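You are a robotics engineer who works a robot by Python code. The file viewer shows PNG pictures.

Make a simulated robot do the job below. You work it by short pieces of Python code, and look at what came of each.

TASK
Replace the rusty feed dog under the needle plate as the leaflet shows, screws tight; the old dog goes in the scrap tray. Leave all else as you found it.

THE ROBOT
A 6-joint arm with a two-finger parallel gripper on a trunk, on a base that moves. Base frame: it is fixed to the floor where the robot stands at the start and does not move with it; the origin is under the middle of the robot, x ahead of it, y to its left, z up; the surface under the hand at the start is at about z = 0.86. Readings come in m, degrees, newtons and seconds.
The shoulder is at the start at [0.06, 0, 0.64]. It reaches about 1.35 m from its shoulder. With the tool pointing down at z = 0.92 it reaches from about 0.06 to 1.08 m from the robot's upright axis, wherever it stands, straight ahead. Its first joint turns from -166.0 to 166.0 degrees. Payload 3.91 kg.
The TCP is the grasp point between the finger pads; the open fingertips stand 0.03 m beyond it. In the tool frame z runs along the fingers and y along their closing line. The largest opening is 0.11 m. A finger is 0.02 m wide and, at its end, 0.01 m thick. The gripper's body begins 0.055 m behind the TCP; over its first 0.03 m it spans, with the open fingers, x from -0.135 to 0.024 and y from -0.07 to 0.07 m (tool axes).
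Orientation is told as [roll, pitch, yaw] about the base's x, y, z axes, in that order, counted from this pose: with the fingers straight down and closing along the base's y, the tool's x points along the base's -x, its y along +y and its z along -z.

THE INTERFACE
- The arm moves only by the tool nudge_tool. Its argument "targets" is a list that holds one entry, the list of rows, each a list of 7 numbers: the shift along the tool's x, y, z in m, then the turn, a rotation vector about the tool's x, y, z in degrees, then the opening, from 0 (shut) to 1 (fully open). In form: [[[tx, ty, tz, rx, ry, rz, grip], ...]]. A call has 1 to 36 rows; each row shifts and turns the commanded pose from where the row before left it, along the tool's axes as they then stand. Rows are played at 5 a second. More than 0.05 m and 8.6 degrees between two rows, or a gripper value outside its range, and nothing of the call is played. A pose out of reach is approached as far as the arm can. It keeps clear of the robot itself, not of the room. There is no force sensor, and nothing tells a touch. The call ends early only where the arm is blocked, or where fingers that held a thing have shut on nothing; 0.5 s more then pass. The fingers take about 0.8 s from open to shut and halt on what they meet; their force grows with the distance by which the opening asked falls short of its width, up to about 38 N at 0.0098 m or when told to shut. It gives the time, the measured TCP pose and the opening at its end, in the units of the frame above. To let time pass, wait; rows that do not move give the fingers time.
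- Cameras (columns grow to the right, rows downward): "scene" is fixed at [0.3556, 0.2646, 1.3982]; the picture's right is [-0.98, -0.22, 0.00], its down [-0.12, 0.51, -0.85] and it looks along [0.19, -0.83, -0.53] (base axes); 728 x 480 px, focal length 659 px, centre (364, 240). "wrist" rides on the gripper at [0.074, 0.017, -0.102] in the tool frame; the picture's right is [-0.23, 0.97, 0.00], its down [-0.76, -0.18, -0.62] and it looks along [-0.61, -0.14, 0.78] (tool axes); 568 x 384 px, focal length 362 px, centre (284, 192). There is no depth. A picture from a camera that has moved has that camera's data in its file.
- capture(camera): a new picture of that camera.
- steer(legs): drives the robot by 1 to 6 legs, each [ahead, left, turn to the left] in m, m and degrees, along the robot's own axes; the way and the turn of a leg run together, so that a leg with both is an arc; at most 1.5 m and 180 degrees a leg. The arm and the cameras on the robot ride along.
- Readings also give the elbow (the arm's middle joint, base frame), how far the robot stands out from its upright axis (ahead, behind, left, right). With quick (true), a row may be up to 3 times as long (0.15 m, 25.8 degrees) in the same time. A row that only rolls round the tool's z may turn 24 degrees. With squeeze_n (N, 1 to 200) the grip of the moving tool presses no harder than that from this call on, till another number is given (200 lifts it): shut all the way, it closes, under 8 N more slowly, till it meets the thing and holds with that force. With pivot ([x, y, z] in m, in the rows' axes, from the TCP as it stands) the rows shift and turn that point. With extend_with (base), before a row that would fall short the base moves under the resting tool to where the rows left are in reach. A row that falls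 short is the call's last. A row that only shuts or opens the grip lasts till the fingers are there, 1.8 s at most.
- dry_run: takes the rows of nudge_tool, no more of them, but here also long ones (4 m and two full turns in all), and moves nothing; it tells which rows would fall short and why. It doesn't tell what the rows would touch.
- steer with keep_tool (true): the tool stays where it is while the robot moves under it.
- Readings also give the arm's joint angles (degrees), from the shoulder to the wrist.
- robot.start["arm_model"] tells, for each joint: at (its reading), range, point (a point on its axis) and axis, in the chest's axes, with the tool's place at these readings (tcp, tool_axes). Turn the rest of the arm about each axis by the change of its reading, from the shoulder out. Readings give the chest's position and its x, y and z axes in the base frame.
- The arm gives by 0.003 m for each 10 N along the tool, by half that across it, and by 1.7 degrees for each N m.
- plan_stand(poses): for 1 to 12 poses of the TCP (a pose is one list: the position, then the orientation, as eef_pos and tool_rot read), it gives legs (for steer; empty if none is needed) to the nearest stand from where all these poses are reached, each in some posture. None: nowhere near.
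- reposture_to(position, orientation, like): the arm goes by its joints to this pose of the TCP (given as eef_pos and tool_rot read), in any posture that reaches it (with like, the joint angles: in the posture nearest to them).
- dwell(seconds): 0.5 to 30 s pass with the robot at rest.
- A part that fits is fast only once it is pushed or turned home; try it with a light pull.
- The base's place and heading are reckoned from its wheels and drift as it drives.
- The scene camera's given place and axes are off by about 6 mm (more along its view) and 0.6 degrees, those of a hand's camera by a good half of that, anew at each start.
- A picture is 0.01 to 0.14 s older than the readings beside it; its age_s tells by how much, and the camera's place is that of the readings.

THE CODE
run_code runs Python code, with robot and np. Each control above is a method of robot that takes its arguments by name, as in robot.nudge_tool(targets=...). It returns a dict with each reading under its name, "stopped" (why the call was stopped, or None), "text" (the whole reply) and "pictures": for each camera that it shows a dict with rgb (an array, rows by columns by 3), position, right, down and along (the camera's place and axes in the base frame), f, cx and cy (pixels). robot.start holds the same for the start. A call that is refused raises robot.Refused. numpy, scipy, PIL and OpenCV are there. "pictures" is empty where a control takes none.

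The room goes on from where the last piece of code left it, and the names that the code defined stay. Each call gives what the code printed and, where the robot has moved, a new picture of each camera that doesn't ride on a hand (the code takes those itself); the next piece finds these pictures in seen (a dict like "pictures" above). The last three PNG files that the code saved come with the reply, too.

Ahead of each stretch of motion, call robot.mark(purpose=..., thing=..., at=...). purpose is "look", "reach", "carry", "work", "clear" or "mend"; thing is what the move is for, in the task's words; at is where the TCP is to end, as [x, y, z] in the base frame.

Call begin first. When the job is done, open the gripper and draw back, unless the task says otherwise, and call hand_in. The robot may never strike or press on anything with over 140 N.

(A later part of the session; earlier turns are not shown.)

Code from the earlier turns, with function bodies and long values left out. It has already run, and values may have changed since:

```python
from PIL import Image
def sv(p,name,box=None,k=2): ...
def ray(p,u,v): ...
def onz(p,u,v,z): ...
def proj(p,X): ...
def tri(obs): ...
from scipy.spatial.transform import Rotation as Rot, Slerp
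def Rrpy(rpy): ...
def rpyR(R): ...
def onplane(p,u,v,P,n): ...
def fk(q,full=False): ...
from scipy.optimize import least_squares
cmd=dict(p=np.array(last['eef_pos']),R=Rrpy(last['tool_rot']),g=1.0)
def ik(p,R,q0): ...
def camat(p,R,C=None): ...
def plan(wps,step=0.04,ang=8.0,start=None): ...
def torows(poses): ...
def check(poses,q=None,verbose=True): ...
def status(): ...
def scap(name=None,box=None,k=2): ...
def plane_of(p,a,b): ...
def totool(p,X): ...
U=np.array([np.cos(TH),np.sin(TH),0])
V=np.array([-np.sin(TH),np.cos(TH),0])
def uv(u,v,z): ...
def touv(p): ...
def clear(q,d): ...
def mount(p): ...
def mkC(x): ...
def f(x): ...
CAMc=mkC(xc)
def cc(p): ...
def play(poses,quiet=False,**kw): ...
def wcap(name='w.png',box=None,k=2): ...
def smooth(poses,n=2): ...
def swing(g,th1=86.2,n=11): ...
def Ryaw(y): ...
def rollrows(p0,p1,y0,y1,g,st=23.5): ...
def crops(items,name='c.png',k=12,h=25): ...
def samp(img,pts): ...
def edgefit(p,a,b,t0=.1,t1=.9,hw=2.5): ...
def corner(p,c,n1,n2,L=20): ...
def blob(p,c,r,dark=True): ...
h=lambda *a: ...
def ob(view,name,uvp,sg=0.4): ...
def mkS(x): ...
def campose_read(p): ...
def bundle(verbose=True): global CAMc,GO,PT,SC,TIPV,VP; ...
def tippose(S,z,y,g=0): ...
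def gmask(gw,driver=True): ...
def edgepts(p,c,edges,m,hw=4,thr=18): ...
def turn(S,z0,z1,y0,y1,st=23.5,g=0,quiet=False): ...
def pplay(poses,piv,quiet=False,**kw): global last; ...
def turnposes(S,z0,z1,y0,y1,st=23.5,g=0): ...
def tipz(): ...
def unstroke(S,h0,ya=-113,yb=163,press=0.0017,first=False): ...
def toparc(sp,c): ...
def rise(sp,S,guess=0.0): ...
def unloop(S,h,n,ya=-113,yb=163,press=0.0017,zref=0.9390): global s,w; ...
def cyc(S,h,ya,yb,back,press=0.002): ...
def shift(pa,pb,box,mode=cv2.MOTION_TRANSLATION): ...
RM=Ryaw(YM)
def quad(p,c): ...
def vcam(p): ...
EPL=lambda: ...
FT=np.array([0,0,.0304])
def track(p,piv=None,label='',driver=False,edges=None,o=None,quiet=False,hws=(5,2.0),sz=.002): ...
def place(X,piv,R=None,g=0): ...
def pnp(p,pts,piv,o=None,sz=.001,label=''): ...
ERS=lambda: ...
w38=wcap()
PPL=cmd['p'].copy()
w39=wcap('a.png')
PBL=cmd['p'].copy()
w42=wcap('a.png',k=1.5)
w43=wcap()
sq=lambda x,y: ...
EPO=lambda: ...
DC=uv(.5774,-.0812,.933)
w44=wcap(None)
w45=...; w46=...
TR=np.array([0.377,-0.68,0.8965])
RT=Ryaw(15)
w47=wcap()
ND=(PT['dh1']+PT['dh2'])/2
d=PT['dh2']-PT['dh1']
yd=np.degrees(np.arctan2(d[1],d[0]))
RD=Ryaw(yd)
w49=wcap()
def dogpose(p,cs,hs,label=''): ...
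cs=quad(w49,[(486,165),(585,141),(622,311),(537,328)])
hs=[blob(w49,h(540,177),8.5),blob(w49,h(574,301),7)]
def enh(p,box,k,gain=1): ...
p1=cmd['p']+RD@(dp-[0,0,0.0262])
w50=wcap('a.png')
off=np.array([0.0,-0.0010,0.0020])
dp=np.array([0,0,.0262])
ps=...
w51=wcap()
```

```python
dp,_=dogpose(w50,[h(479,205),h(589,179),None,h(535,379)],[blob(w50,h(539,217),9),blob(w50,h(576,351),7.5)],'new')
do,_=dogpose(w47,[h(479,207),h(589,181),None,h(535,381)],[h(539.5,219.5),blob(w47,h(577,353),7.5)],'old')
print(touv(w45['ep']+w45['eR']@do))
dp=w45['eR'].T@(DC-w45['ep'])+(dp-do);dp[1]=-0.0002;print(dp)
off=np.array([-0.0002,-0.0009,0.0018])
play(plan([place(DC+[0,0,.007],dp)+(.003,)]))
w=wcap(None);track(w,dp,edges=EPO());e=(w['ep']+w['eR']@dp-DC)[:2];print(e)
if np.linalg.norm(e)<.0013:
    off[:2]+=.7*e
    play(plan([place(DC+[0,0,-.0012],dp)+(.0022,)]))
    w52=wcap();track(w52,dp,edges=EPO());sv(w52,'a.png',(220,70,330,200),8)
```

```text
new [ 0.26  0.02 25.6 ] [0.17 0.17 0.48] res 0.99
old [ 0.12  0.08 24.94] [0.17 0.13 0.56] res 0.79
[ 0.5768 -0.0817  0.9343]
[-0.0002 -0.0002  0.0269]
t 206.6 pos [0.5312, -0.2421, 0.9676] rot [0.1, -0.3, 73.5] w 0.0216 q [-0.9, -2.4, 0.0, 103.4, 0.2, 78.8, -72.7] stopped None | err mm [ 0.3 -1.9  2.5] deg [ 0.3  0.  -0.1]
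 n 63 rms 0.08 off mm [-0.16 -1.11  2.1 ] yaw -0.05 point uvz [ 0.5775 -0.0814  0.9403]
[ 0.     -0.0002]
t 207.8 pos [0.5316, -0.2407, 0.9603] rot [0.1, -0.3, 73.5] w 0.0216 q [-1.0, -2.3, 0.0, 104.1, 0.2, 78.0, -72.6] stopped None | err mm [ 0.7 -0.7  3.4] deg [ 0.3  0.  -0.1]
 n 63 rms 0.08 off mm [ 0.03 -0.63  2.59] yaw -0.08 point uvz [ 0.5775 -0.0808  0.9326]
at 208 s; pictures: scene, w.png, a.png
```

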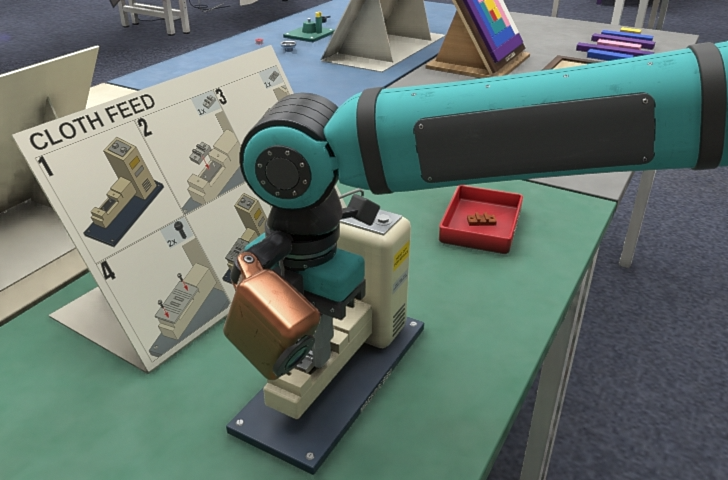

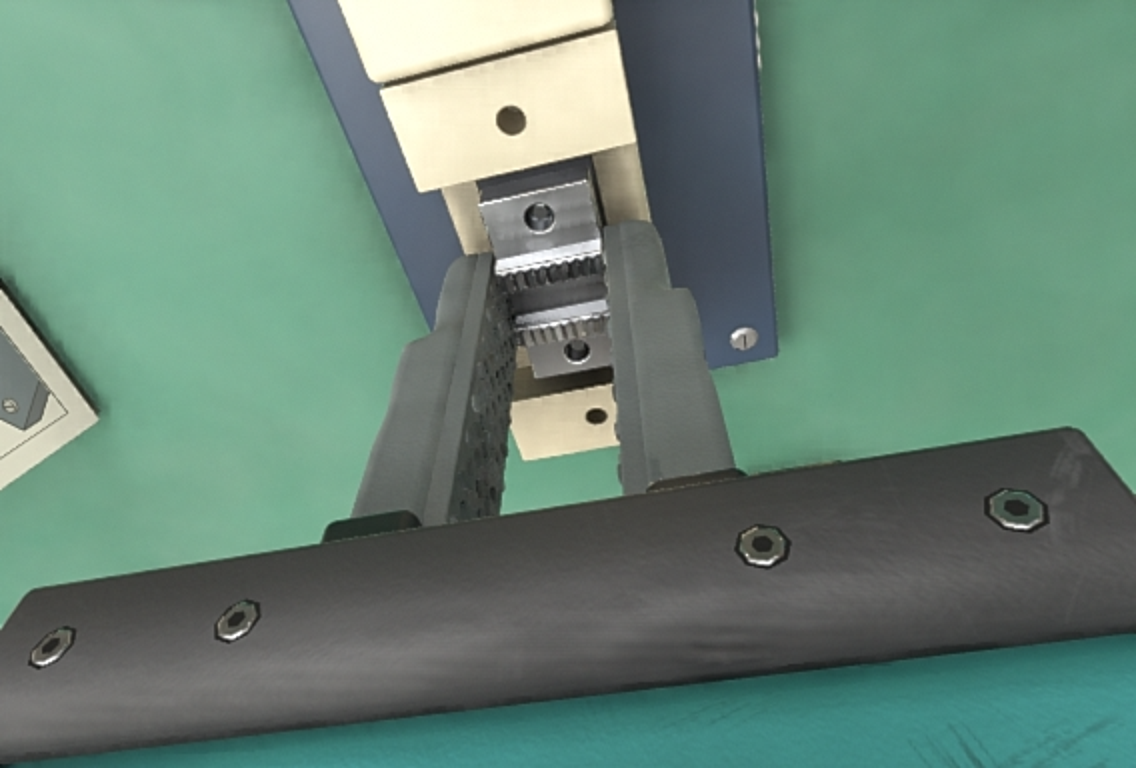

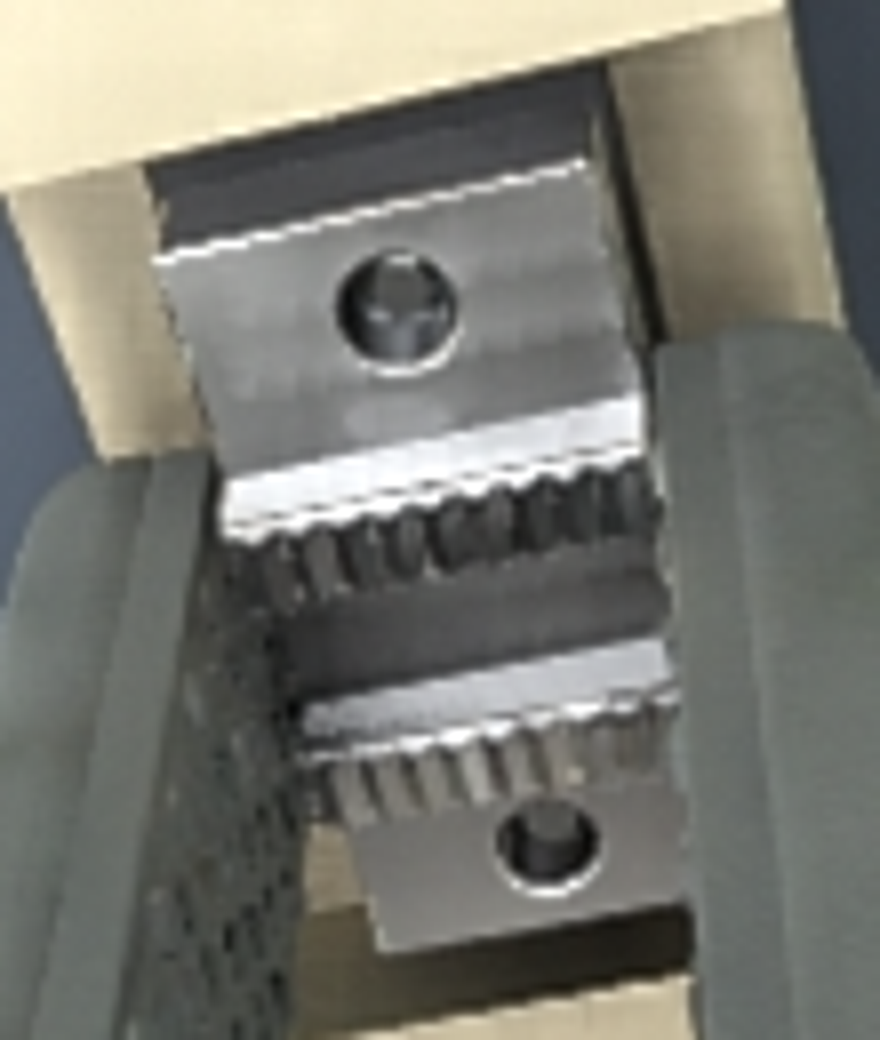

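```python
robot.mark(purpose='work',thing='new feed dog',at=cmd['p'].tolist())
play(plan([place(DC+[0,0,-.0048],dp)+(.002,)]))
w53=wcap('a.png',(220,70,330,200),6);track(w53,dp,edges=EPO())
play(plan([place(DC+[0,0,.0008],dp)+(.003,)]))
w54=wcap('b.png',(220,70,330,200),6);track(w54,dp,edges=EPO())
for p in(w52,w53,w54): print(shift(w52,p,(243,100,298,135)),shift(w52,p,(195,15,315,75)))
```

```text
t 208.3 pos [0.5313, -0.2408, 0.9598] rot [0.0, -0.2, 73.5] w 0.0216 q [-1.0, -2.3, 0.0, 104.2, 0.1, 77.9, -72.5] stopped None | err mm [ 0.4 -0.8  6.5] deg [ 0.2 -0.1 -0.1]
 n 63 rms 0.07 off mm [-0.16 -0.74  5.75] yaw -0.07 point uvz [ 0.5773 -0.0809  0.9322]
t 209.1 pos [0.5303, -0.2413, 0.9625] rot [0.1, -0.4, 73.5] w 0.0216 q [-0.9, -2.4, 0.0, 104.0, 0.3, 78.2, -72.6] stopped None | err mm [-0.6 -1.3  3.6] deg [ 0.4 -0.  -0.1]
 n 63 rms 0.08 off mm [-0.23 -1.02  2.78] yaw -0.08 point uvz [ 0.5773 -0.0812  0.9348]
[-0.0223 -0.0109] [-0.0249  0.0091]
[-0.111   0.0598] [-0.3599  0.8959]
[ 0.0321 -0.0109] [ 0.0695 -0.2665]
at 209 s; pictures: scene, a.png, b.png
```

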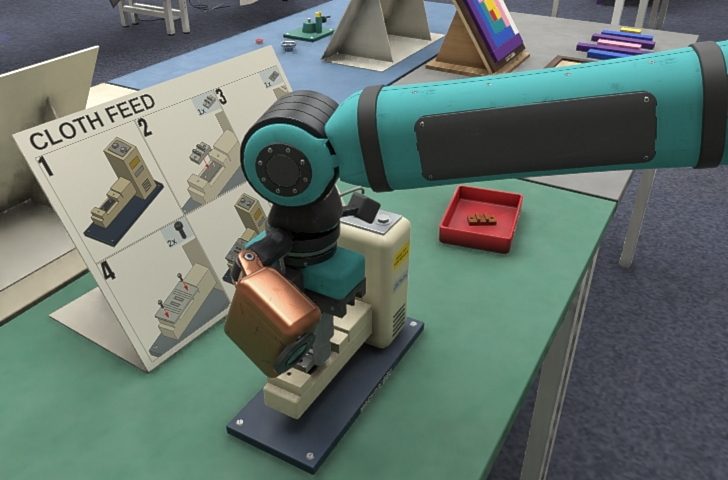

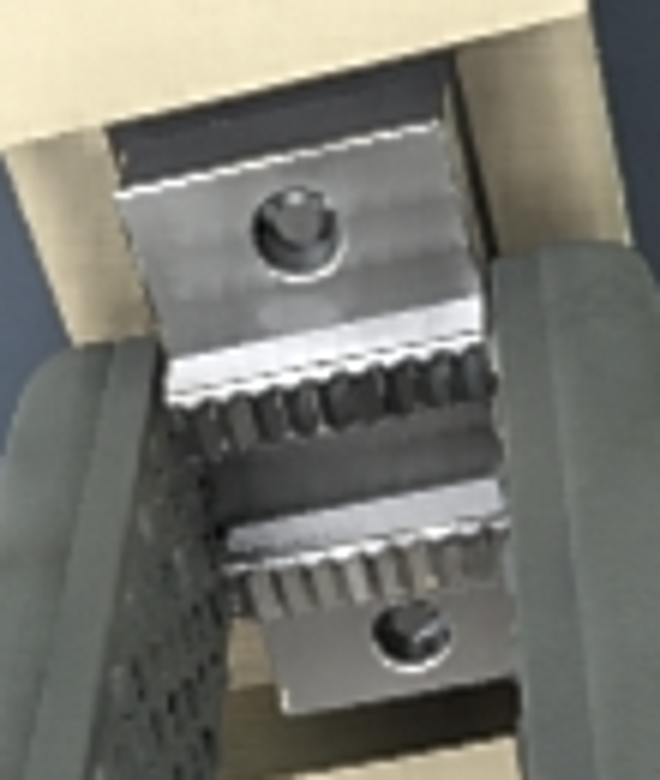

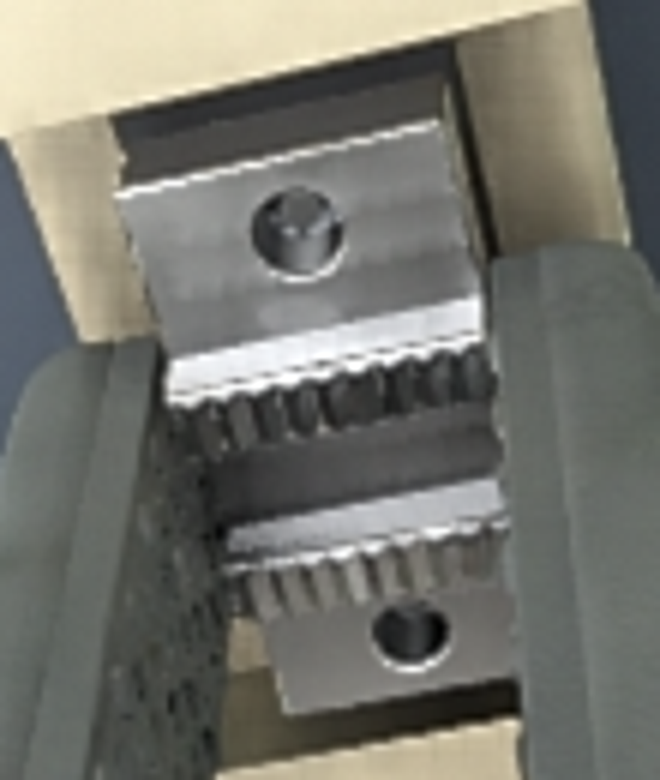

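```python
for nme,box in [('dog rear',(236,86,296,125)),('dog front',(262,165,298,193)),('post',(185,15,320,75)),('front post',(262,200,300,235))]:
    print(nme,shift(w44,w45,box),shift(w45,w46,box) if 'dog' in nme else '')
print('plate',shift(w38,w39,(215,50,320,140)),'arm',shift(w38,w39,(175,3,300,22)),shift(w38,w39,(165,5,200,45)))
Image.fromarray(np.hstack([enh(p,(232,75,312,200),7,1.4) for p in (w44,w45)])).save('a.png')
```

```text
dog rear [1.2204 1.0888] [-0.068  -0.4362]
dog front [1.2186 0.9415] [-53.9076  51.7046]
post [0.8255 1.4457] 
front post [0.5492 0.5499] 
plate [0.5343 1.0102] arm [-0.0393 -0.2425] [-0.4682 -0.1783]
at 209 s; pictures: a.png
```

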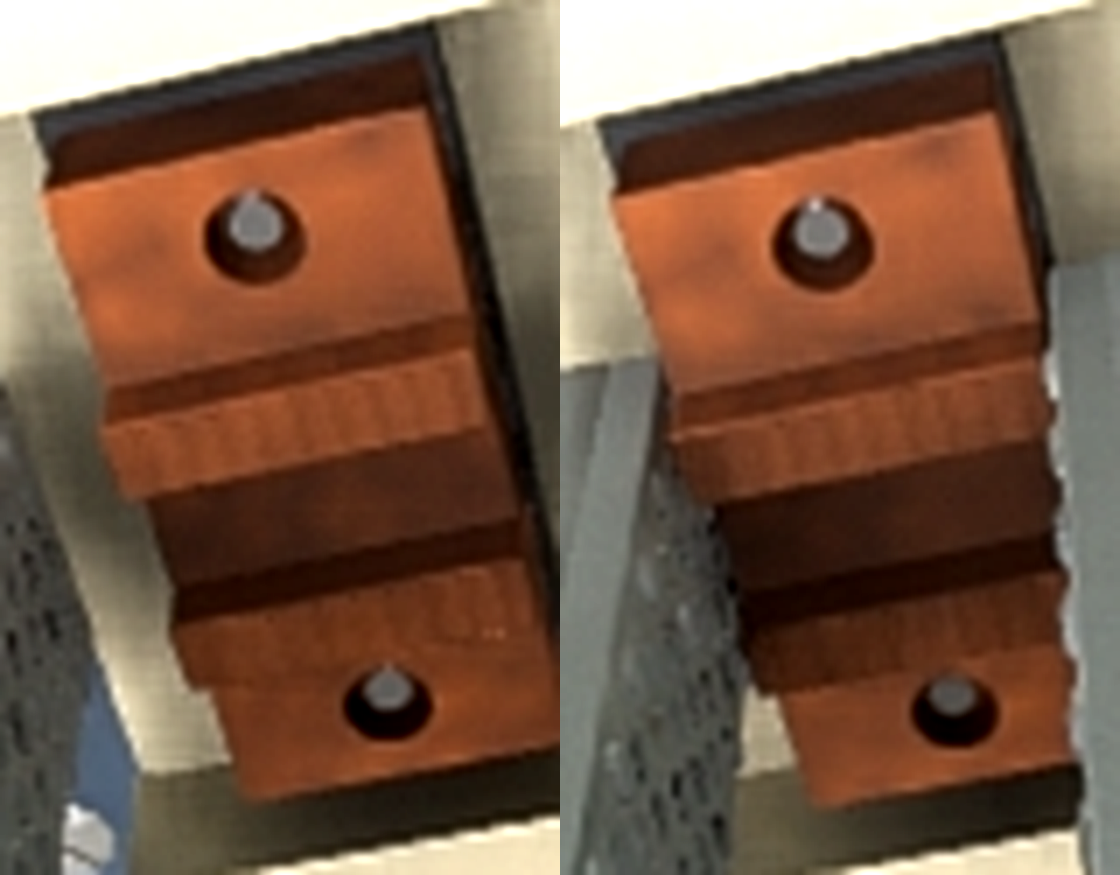

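```python
off=np.array([-0.0002,-0.0010,0.0022])
play(plan([place(DC+[0,0,.011],dp)+(.005,),place(DC+[0,0,.0065],dp)+(.005,)]),squeeze_n=38)
w=wcap(None);track(w,dp,edges=EPO());e=(w['ep']+w['eR']@dp-DC)[:2];print(e)
if np.linalg.norm(e)<.0013:
    off[:2]+=.7*e
    play(plan([place(DC+[0,0,-.0008],dp)+(.0025,)]));w=wcap(None);track(w,dp,edges=EPO())
    if (w['ep']+w['eR']@dp)[2]<.934:
        play(plan([place(DC+[0,0,-.009],dp)+(.003,)]))
        w55=wcap('a.png',(220,70,330,200),6);track(w55,dp,edges=EPO(),o=off+[0,0,.008])
        play(plan([place(DC+[0,0,.0003],dp)+(.004,)]))
        w56=wcap('b.png',(220,70,330,200),6);track(w56,dp,edges=EPO())
        for p in(w55,w56): print(shift(w52,p,(243,100,298,135)),shift(w52,p,(195,15,315,75)))
```

```text
t 210.1 pos [0.5337, -0.2405, 0.9683] rot [0.1, -0.3, 73.5] w 0.0213 q [-1.0, -2.3, 0.0, 103.4, 0.3, 78.8, -72.6] stopped None | err mm [ 2.8 -0.4  4.1] deg [ 0.3  0.  -0.1]
 n 63 rms 0.07 off mm [ 0.85 -0.18  2.32] yaw -0.12 point uvz [ 0.5782 -0.0801  0.9396]
[0.001  0.0008]
at 210 s; pictures: scene
```

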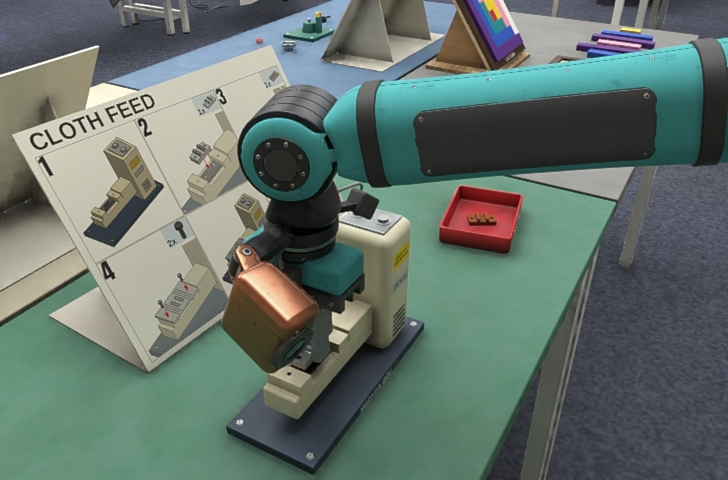

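```python
off[:2]+=.8*e
play(plan([place(DC+[0,0,.0055],dp)+(.0025,),place(DC+[0,0,-.0008],dp)+(.0025,)]));w=wcap(None);track(w,dp,edges=EPO())
if (w['ep']+w['eR']@dp)[2]<.934:
    play(plan([place(DC+[0,0,-.009],dp)+(.003,)]))
    w55=wcap('a.png',(220,70,330,200),6);track(w55,dp,edges=EPO(),o=off+[0,0,.008])
    play(plan([place(DC+[0,0,.0003],dp)+(.004,)]))
    w56=wcap('b.png',(220,70,330,200),6);track(w56,dp,edges=EPO())
    for p in(w55,w56): print(shift(w52,p,(243,100,298,135)),shift(w52,p,(195,15,315,75)))
```

```text
t 211.3 pos [0.5308, -0.2412, 0.9596] rot [0.1, -0.4, 73.5] w 0.0213 q [-0.9, -2.3, 0.0, 104.1, 0.3, 78.1, -72.7] stopped None | err mm [ 0.7 -0.5  2.7] deg [ 0.4 -0.  -0.1]
 n 63 rms 0.08 off mm [ 0.4  -0.27  3.07] yaw -0.11 point uvz [ 0.5771 -0.0812  0.9331]
t 212.3 pos [0.531, -0.2412, 0.9593] rot [-0.1, -0.1, 73.5] w 0.0213 q [-0.9, -2.3, 0.0, 104.3, 0.1, 77.8, -72.6] stopped None | err mm [ 0.9 -0.5 10.6] deg [ 0.1 -0.1 -0.1]
 n 63 rms 0.08 off mm [ 0.28 -0.24 10.35] yaw -0.04 point uvz [ 0.577  -0.0812  0.9321]
t 213.1 pos [0.531, -0.2413, 0.9594] rot [-0.1, -0.2, 73.6] w 0.0213 q [-0.9, -2.4, 0.0, 104.3, 0.2, 77.8, -72.7] stopped None | err mm [ 0.9 -0.6  1.4] deg [ 0.2 -0.2 -0. ]
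 n 63 rms 0.08 off mm [ 0.25 -0.28  1.14] yaw -0.02 point uvz [ 0.577  -0.0812  0.9322]
[-0.05    0.0447] [-0.9038  1.9828]
[-0.0512  0.0657] [-0.8288  2.1025]
at 213 s; pictures: scene, a.png, b.png
```

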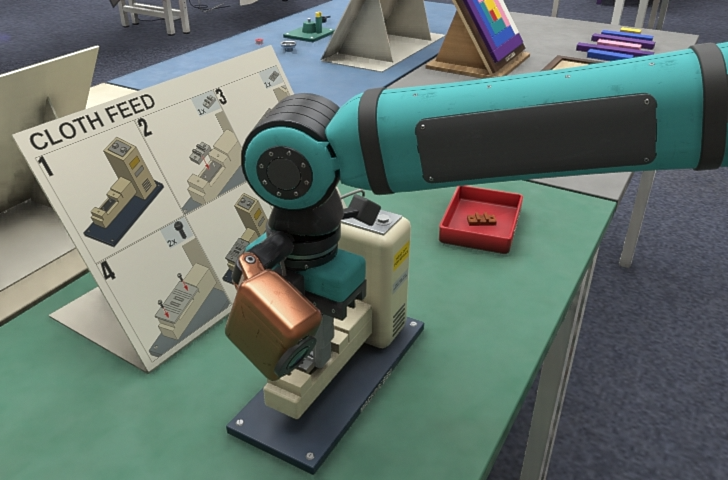

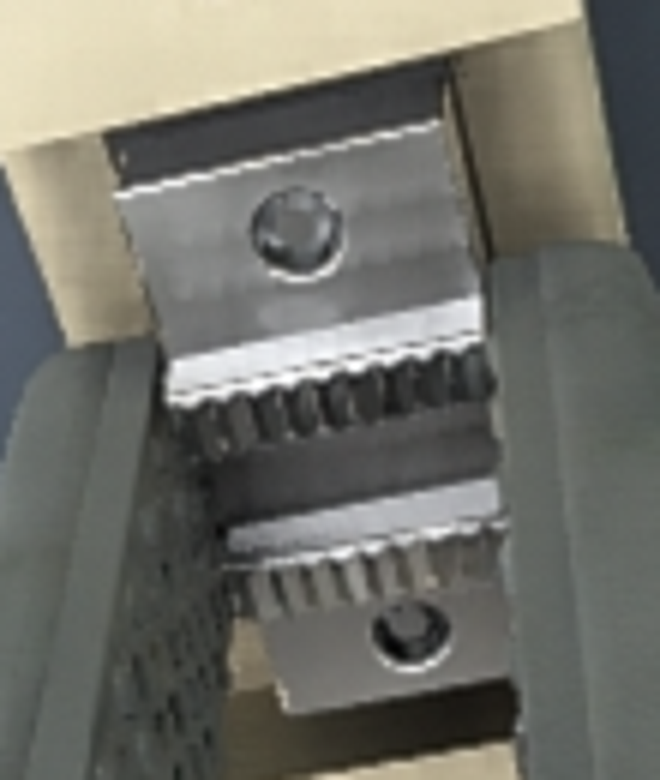

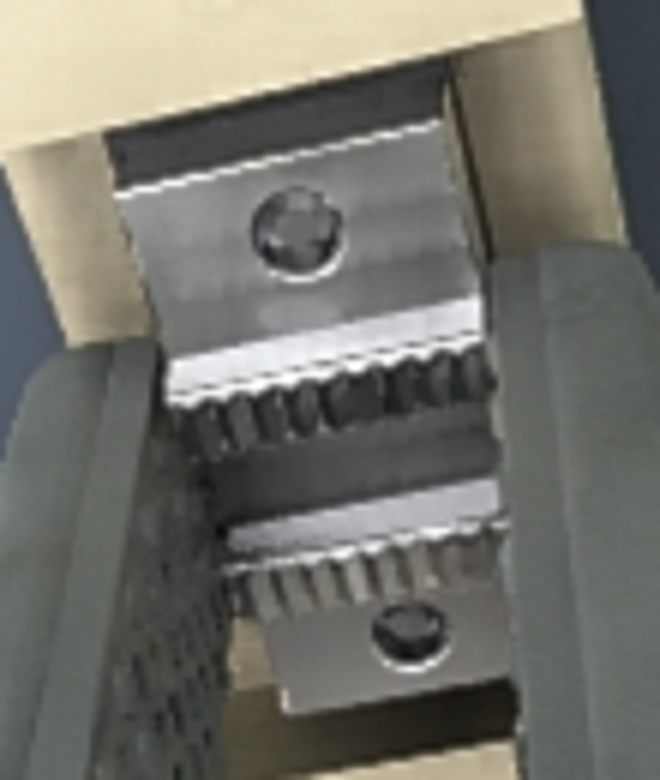

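```python
robot.mark(purpose='clear',thing='new feed dog',at=(cmd['p']+[0,0,.025]).tolist())
play(plan([(None,None,0.33)]));w57=wcap(None)
play(plan([(cmd['p']+[0,0,.023],RM,.40,.012)]));w58=wcap('a.png',(190,0,360,215),5);s58=scap('b.png',(260,310,370,400),10);track(w58,edges=EPO())
robot.mark(purpose='reach',thing='needle plate',at=PBL.tolist())
ps=smooth(plan([(uv(.555,0.03,.985),RM,.55,.04),(PBL+[0,0,.04],RM,.63,.035),(PBL+[0,0,.012],RM,.63,.014),(PBL,RM,.63,.006)]))
play(ps);w59=wcap();print(shift(w42,w59,(215,50,320,140)))
```

```text
t 213.7 pos [0.5299, -0.2436, 0.961] rot [-0.1, -0.2, 73.6] w 0.0364 q [-0.8, -2.5, 0.0, 104.3, 0.2, 77.9, -72.8] stopped None | err mm [-0.2 -2.9  3. ] deg [ 0.2 -0.2 -0. ]
t 214.6 pos [0.5314, -0.2421, 0.9824] rot [0.0, -0.1, 73.6] w 0.0443 q [-0.8, -2.6, 0.0, 102.0, 0.2, 80.3, -72.8] stopped None | err mm [ 1.3 -1.4  1.4] deg [ 0.1 -0.   0. ]
 n 96 rms 0.09 off mm [ 0.74 -1.43  1.54] yaw -0.25 point uvz [ 0.5776 -0.0824  0.9522]
t 217.1 pos [0.5276, -0.0362, 0.8995] rot [-0.2, -0.1, 73.5] w 0.069 q [-20.8, 2.0, 0.0, 105.9, 0.0, 71.8, -52.7] stopped None | err mm [0.2 0.4 4. ] deg [ 0.  -0.2 -0.1]
[-0.4208 -2.6527]
at 217 s; pictures: scene, a.png, b.png, w.png
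```

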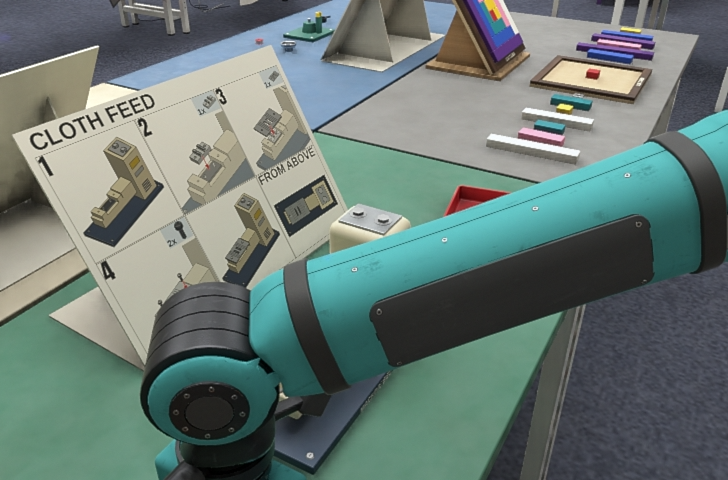

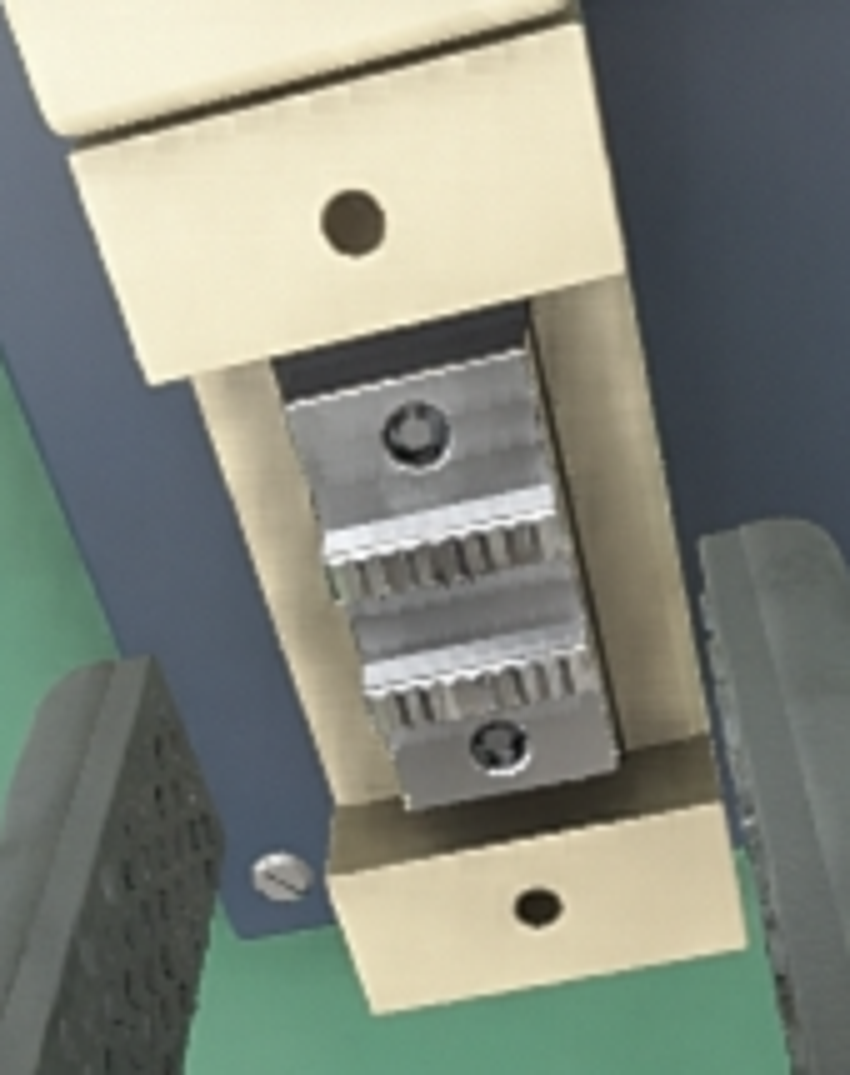

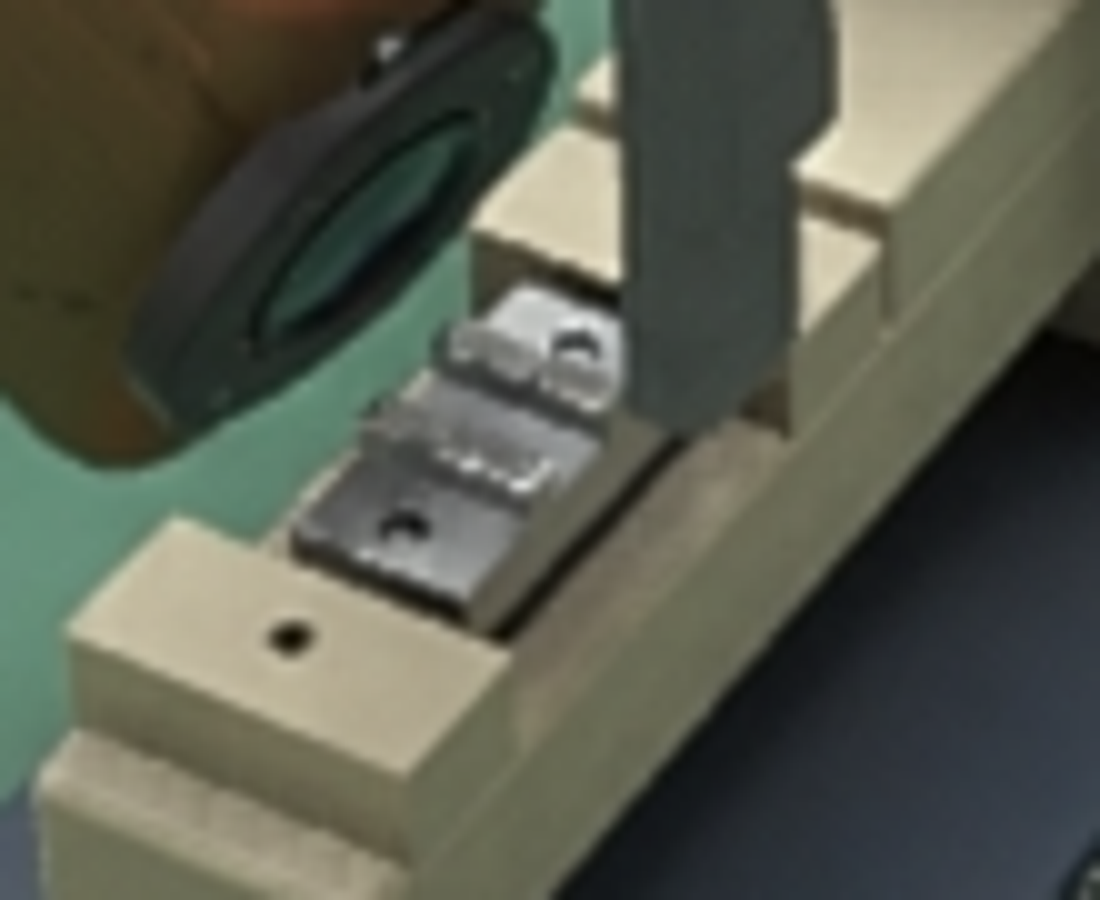

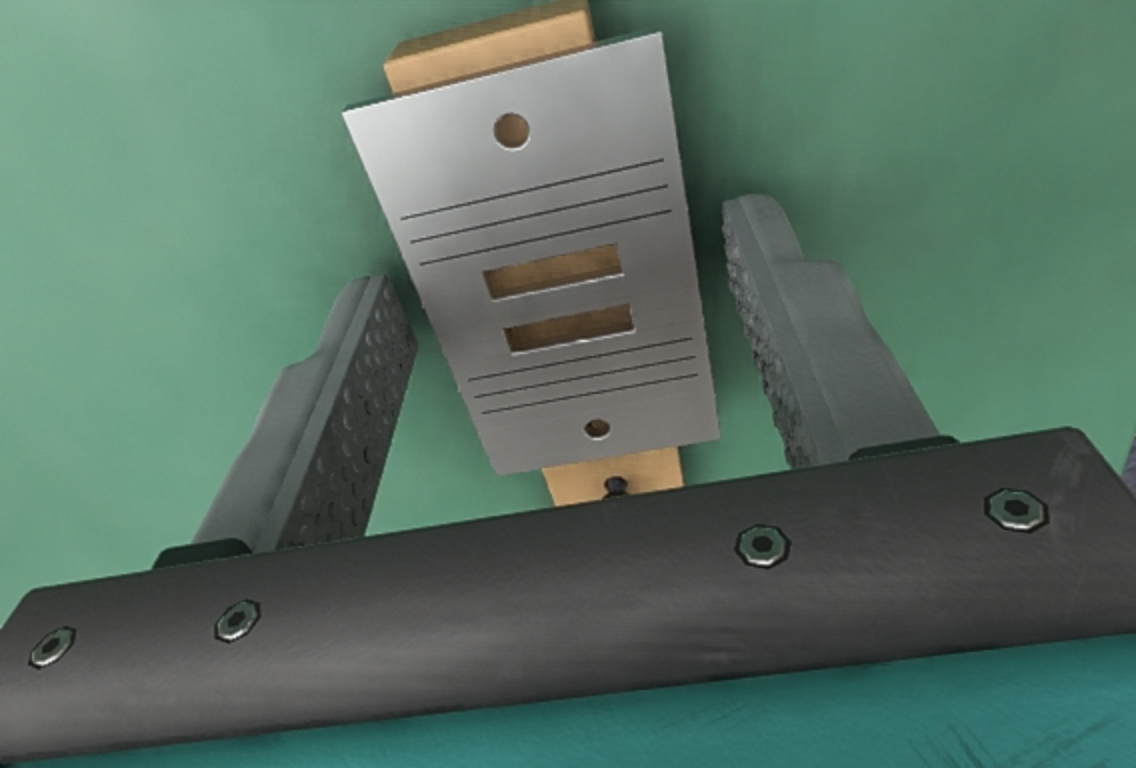

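```python
def mkedge(p,a,b,za,zb=None,hw=2.5):
    l=edgefit(p,a,b,hw=hw);c=vcam(p);o=[]
    for q,z in((a,za),(b,za if zb is None else zb)):
        q=np.array(q,float);n=l[:2]/np.linalg.norm(l[:2]);q=q-n*(l@np.r_[q,1])/np.linalg.norm(l[:2]);o.append(onz(c,*q,z))
    return tuple(o)
w38['ep'],w38['eR']=VP['w38']
EX=[mkedge(w38,h(291,10),h(333,105),.8705),mkedge(w38,h(754,85),h(761,180),.8705),mkedge(w38,h(340,8),h(364,68),.936),mkedge(w38,h(388,86),h(600,30),.937,hw=1.5),
    mkedge(w38,h(10,478),h(88,423),.90,.866),mkedge(w38,h(10,296),h(88,405),.863)]
for a,b in EX: print(touv(a),touv(b))
for p in (w44,w46,w58,w56):
    track(p,edges=EPO(),label='posts');track(p,edges=EX,label='outer',sz=.0007,hws=(4,1.5))
play(plan([(None,None,0.0)]),squeeze_n=25);w60=wcap(None)
PC=(PT['S1']+PT['S2'])/2;PC[2]=0.938
def inhand_plate(p):
    q=dict(p);q['cp']=PPL.copy();q['cR']=RM;track(q,edges=EPL()+[(PT['A'],PT['B'])],o=np.array([.0006,-.001,.0018]),quiet=True,sz=.004)
    return q['eR'].T@(PC-q['ep']),q['eR']
pt,Rp=inhand_plate(w60);print(pt,rpyR(Rp),inhand_plate(w38)[0],w38['eR'].T@(PC-w38['ep']))
off=np.array([0.0003,-0.0010,0.0018])
robot.mark(purpose='carry',thing='needle plate',at=PPL.tolist())
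ps=smooth(plan([(cmd['p']+[0,0,.025],RM,0,.013),place(uv(0.545,0.06,0.962),pt)+(.035,),place(PC+[0,0,.03]+V*.02,pt)+(.04,),place(PC+[0,0,.008],pt)+(.012,)]))
play(ps);w61=wcap();track(w61,pt,edges=EX,sz=.0007,hws=(4,1.5));print(touv(PC))
```

```text
[ 0.6316 -0.1354  0.8705] [ 0.632  -0.1121  0.8705]
[ 0.5228 -0.092   0.8705] [ 0.5231 -0.0658  0.8705]
[ 0.5988 -0.1417  0.936 ] [ 0.5988 -0.1322  0.936 ]
[ 0.5956 -0.1293  0.937 ] [ 0.5589 -0.1295  0.937 ]
[ 0.7735 -0.0324  0.9   ] [ 0.7699 -0.0247  0.866 ]
[ 0.7638 -0.0773  0.863 ] [ 0.7673 -0.031   0.863 ]
posts n 91 rms 0.08 off mm [-0.4  -1.08  2.17] yaw -0.23 point uvz [ 0.5768 -0.081   0.9287]
outer n 90 rms 0.08 off mm [-0.22 -1.49  2.45] yaw -0.02 point uvz [ 0.5771 -0.0814  0.9289]
posts n 58 rms 0.1 off mm [ 0.34 -0.39  1.7 ] yaw -0.08 point uvz [ 0.5773 -0.0802  0.9382]
outer n 89 rms 0.09 off mm [ 0.6  -0.9   2.05] yaw 0.0 point uvz [ 0.5777 -0.0806  0.9385]
posts n 96 rms 0.09 off mm [ 0.74 -1.43  1.54] yaw -0.25 point uvz [ 0.5776 -0.0824  0.9522]
outer n 69 rms 0.09 off mm [ 0.63 -1.68  3.28] yaw -0.07 point uvz [ 0.5776 -0.0827  0.9539]
posts n 63 rms 0.08 off mm [ 0.25 -0.28  1.14] yaw -0.02 point uvz [ 0.5768 -0.0815  0.9288]
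outer n 90 rms 0.08 off mm [ 0.56 -0.68  1.15] yaw -0.01 point uvz [ 0.5772 -0.0818  0.9288]
t 218.4 pos [0.5284, -0.0356, 0.8994] rot [0.1, 0.0, 73.5] w 0.0557 q [-20.7, 2.1, 0.0, 105.8, 0.1, 72.0, -52.8] stopped None | err mm [1.  1.  3.9] deg [ 0.   0.1 -0.1]
[-0.0009  0.      0.0218] [ 0.062   0.1972 73.6825] [-0.0006 -0.0003  0.0223] [-0.0005 -0.0003  0.0222]
t 221.2 pos [0.5321, -0.2425, 0.9687] rot [0.0, 0.0, 73.5] w 0.0557 q [-1.0, -2.3, 0.0, 103.2, 0.0, 79.0, -72.6] stopped None | err mm [ 1.6 -1.8  2.7] deg [ 0.   0.  -0.1]
 n 76 rms 0.08 off mm [ 0.99 -1.61  2.66] yaw 0.12 point uvz [ 0.5782 -0.0816  0.9469]
[ 0.5774 -0.0812  0.938 ]
at 221 s; pictures: scene, w.png
```

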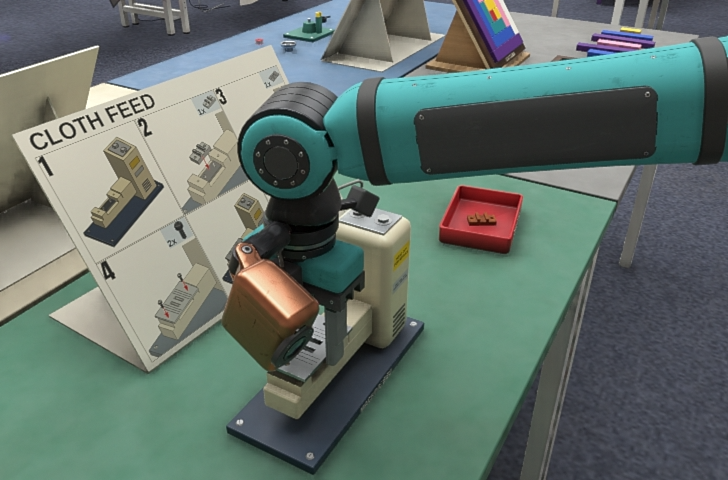

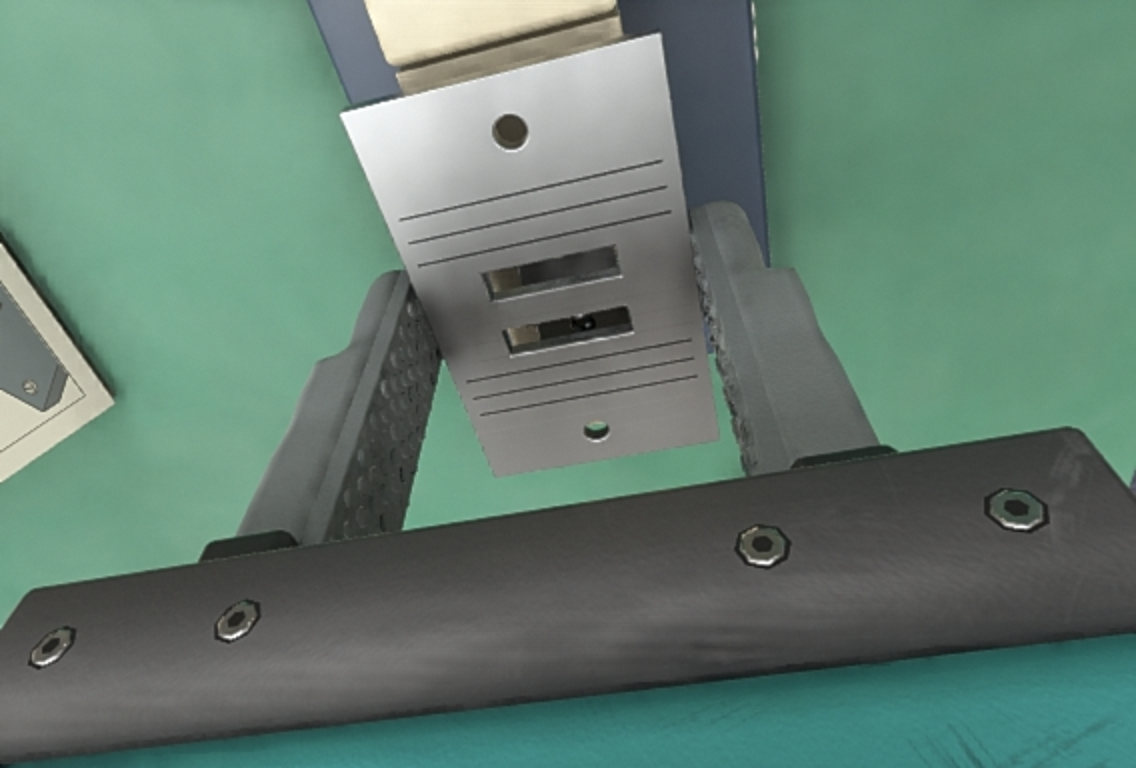

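```python
HW=(7,4,2,1.5)
track(w61,pt,edges=EX,sz=.0007,hws=HW)
off=off+.85*(w61['off']-off)
play(plan([place(PC+[0,0,.0045],pt)+(.0025,)]))
w62=wcap();track(w62,pt,edges=EX,sz=.0007,hws=HW);print(touv(PC))
```

```text
n 92 rms 0.09 off mm [ 1.29 -1.81  3.11] yaw 0.15 point uvz [ 0.5786 -0.0817  0.9473]
t 221.8 pos [0.5303, -0.2402, 0.9644] rot [0.1, 0.0, 73.5] w 0.0557 q [-1.0, -2.4, 0.0, 103.7, 0.0, 78.6, -72.5] stopped None | err mm [ 0.7 -0.1  3. ] deg [ 0.   0.1 -0.1]
 n 96 rms 0.08 off mm [ 0.7  -2.01  3.14] yaw 0.14 point uvz [ 0.5771 -0.0816  0.9427]
[ 0.5774 -0.0812  0.938 ]
at 222 s; pictures: scene, w.png
```

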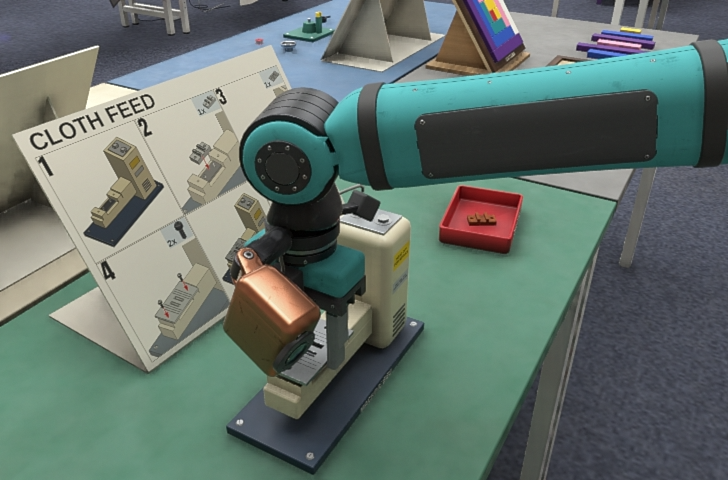

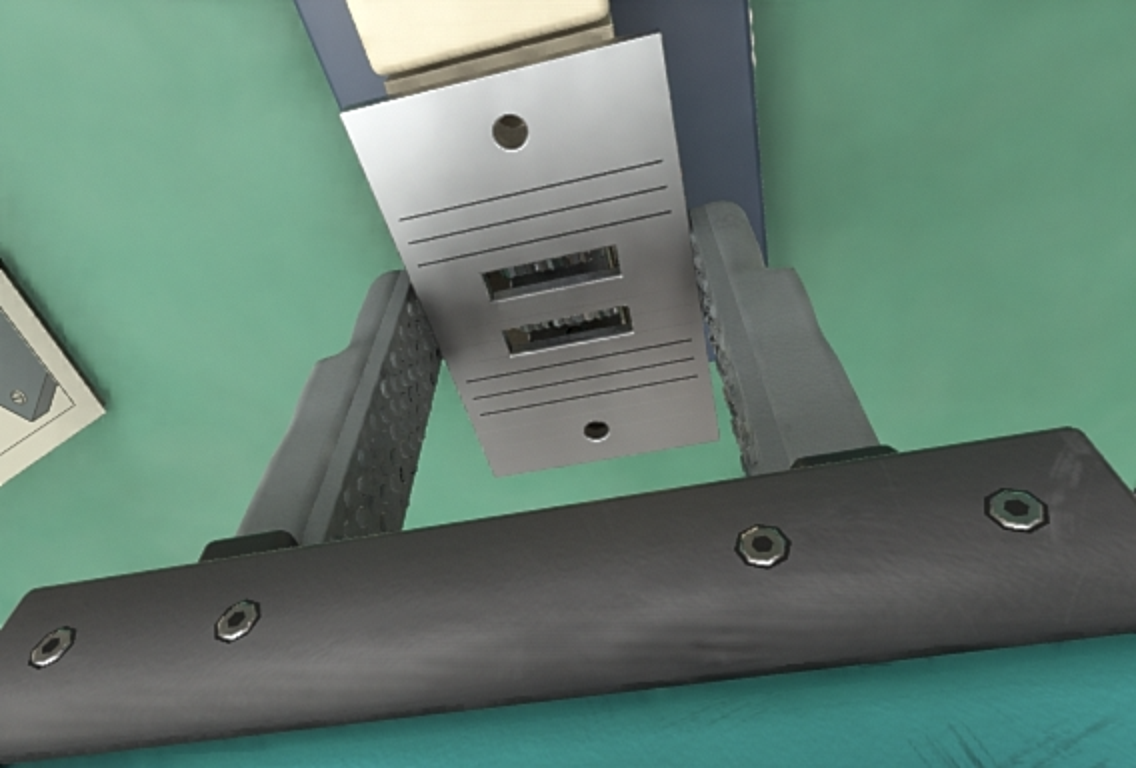

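```python
off=off+.7*(w62['off']-off)
play(plan([place(PC+[0,0,-.0003],pt)+(.0017,)]))
w63=wcap();track(w63,pt,edges=EX,sz=.0007,hws=HW);print(touv(PC))
crops([(w38,(255,65)),(w38,(297,214)),(w38,(276,148)),(w63,(255,65)),(w63,(297,214)),(w63,(276,148))],k=12,h=18)
```

```text
t 223.1 pos [0.5305, -0.2406, 0.9598] rot [0.1, 0.0, 73.5] w 0.0557 q [-1.0, -2.4, 0.0, 104.2, 0.0, 78.1, -72.4] stopped None | err mm [ 0.5 -0.8  3.4] deg [ 0.   0.1 -0.1]
 n 95 rms 0.08 off mm [ 0.49 -1.1   3.24] yaw -0.11 point uvz [ 0.5769 -0.0805  0.9379]
[ 0.5774 -0.0812  0.938 ]
at 223 s; pictures: scene, w.png, c.png
```

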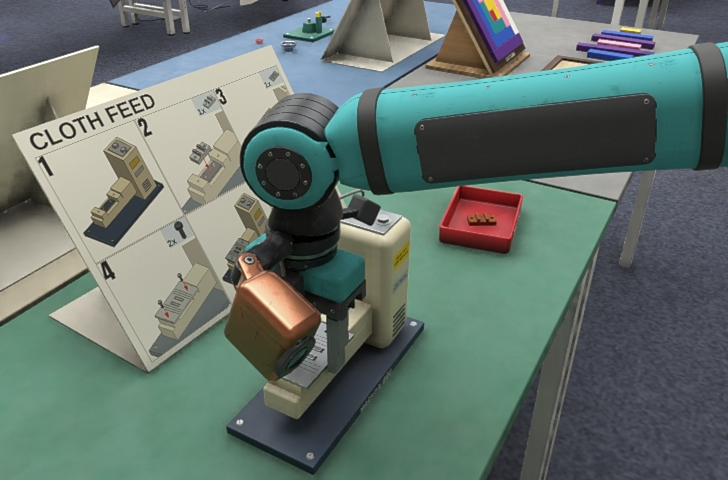

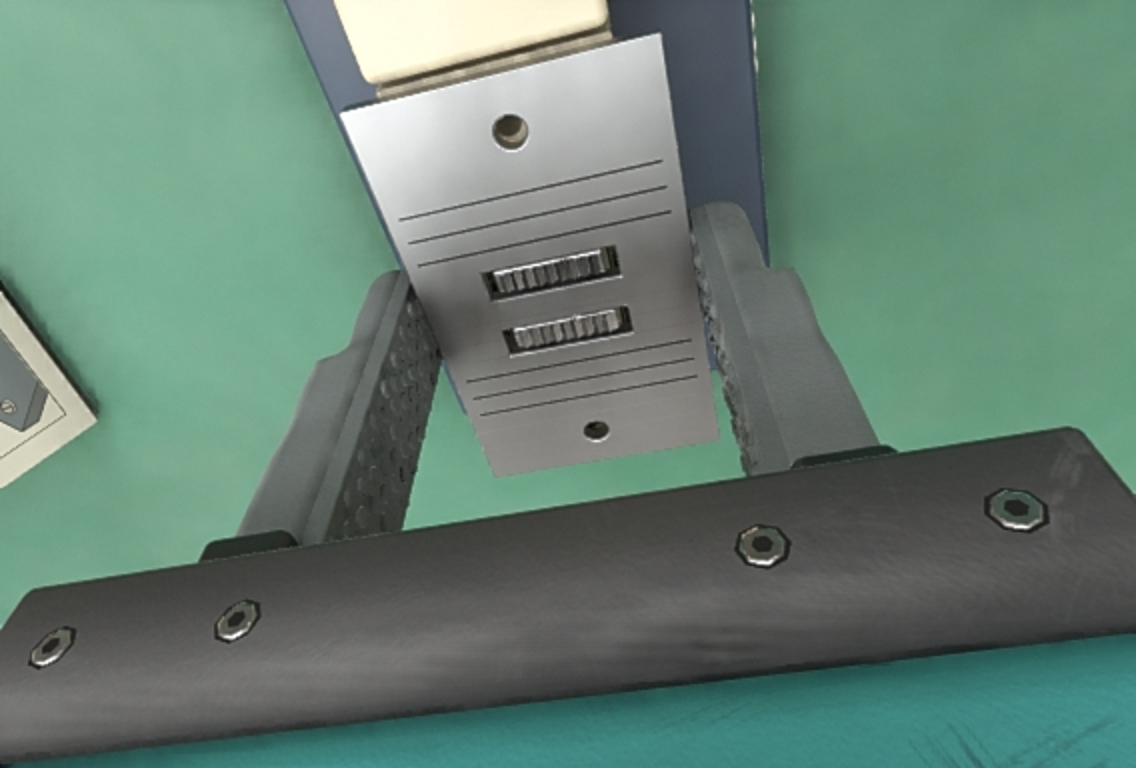

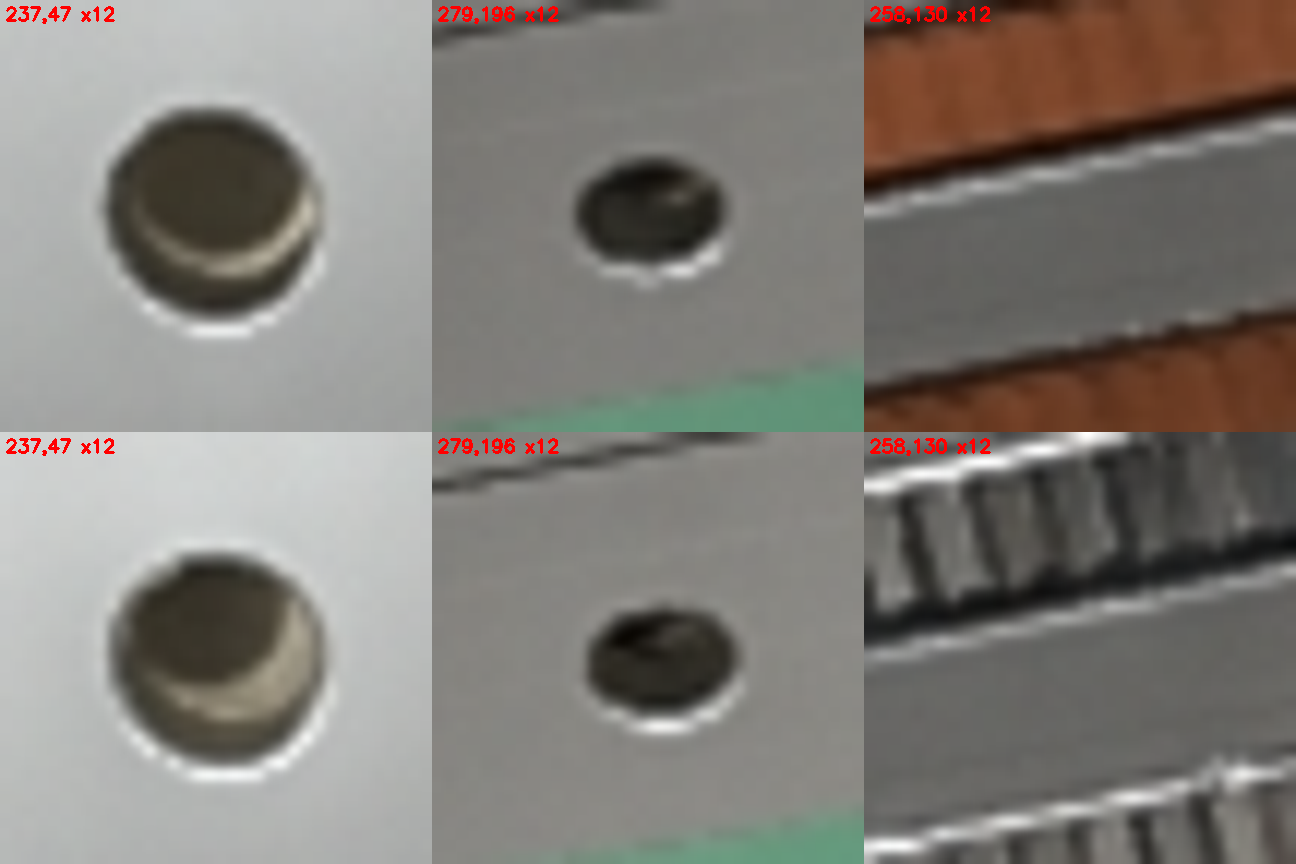

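```python
play([(cmd['p']+U*.0005-V*.00065,RM,0)])
w64=wcap(None);track(w64,pt,edges=EX,sz=.0007,hws=HW);print(touv(PC))
crops([(w38,(255,65)),(w38,(297,214)),(w38,(246,142)),(w64,(255,65)),(w64,(297,214)),(w64,(246,142))],k=12,h=18)
```

```text
t 223.6 pos [0.5303, -0.2415, 0.9594] rot [0.1, 0.0, 73.5] w 0.0557 q [-0.9, -2.3, 0.0, 104.2, 0.0, 78.1, -72.6] stopped None | err mm [ 0.1 -0.9  3. ] deg [ 0.   0.1 -0.1]
 n 96 rms 0.08 off mm [-0.53 -3.16  2.86] yaw 0.33 point uvz [ 0.577  -0.0834  0.9375]
[ 0.5774 -0.0812  0.938 ]
at 224 s; pictures: scene, c.png
```

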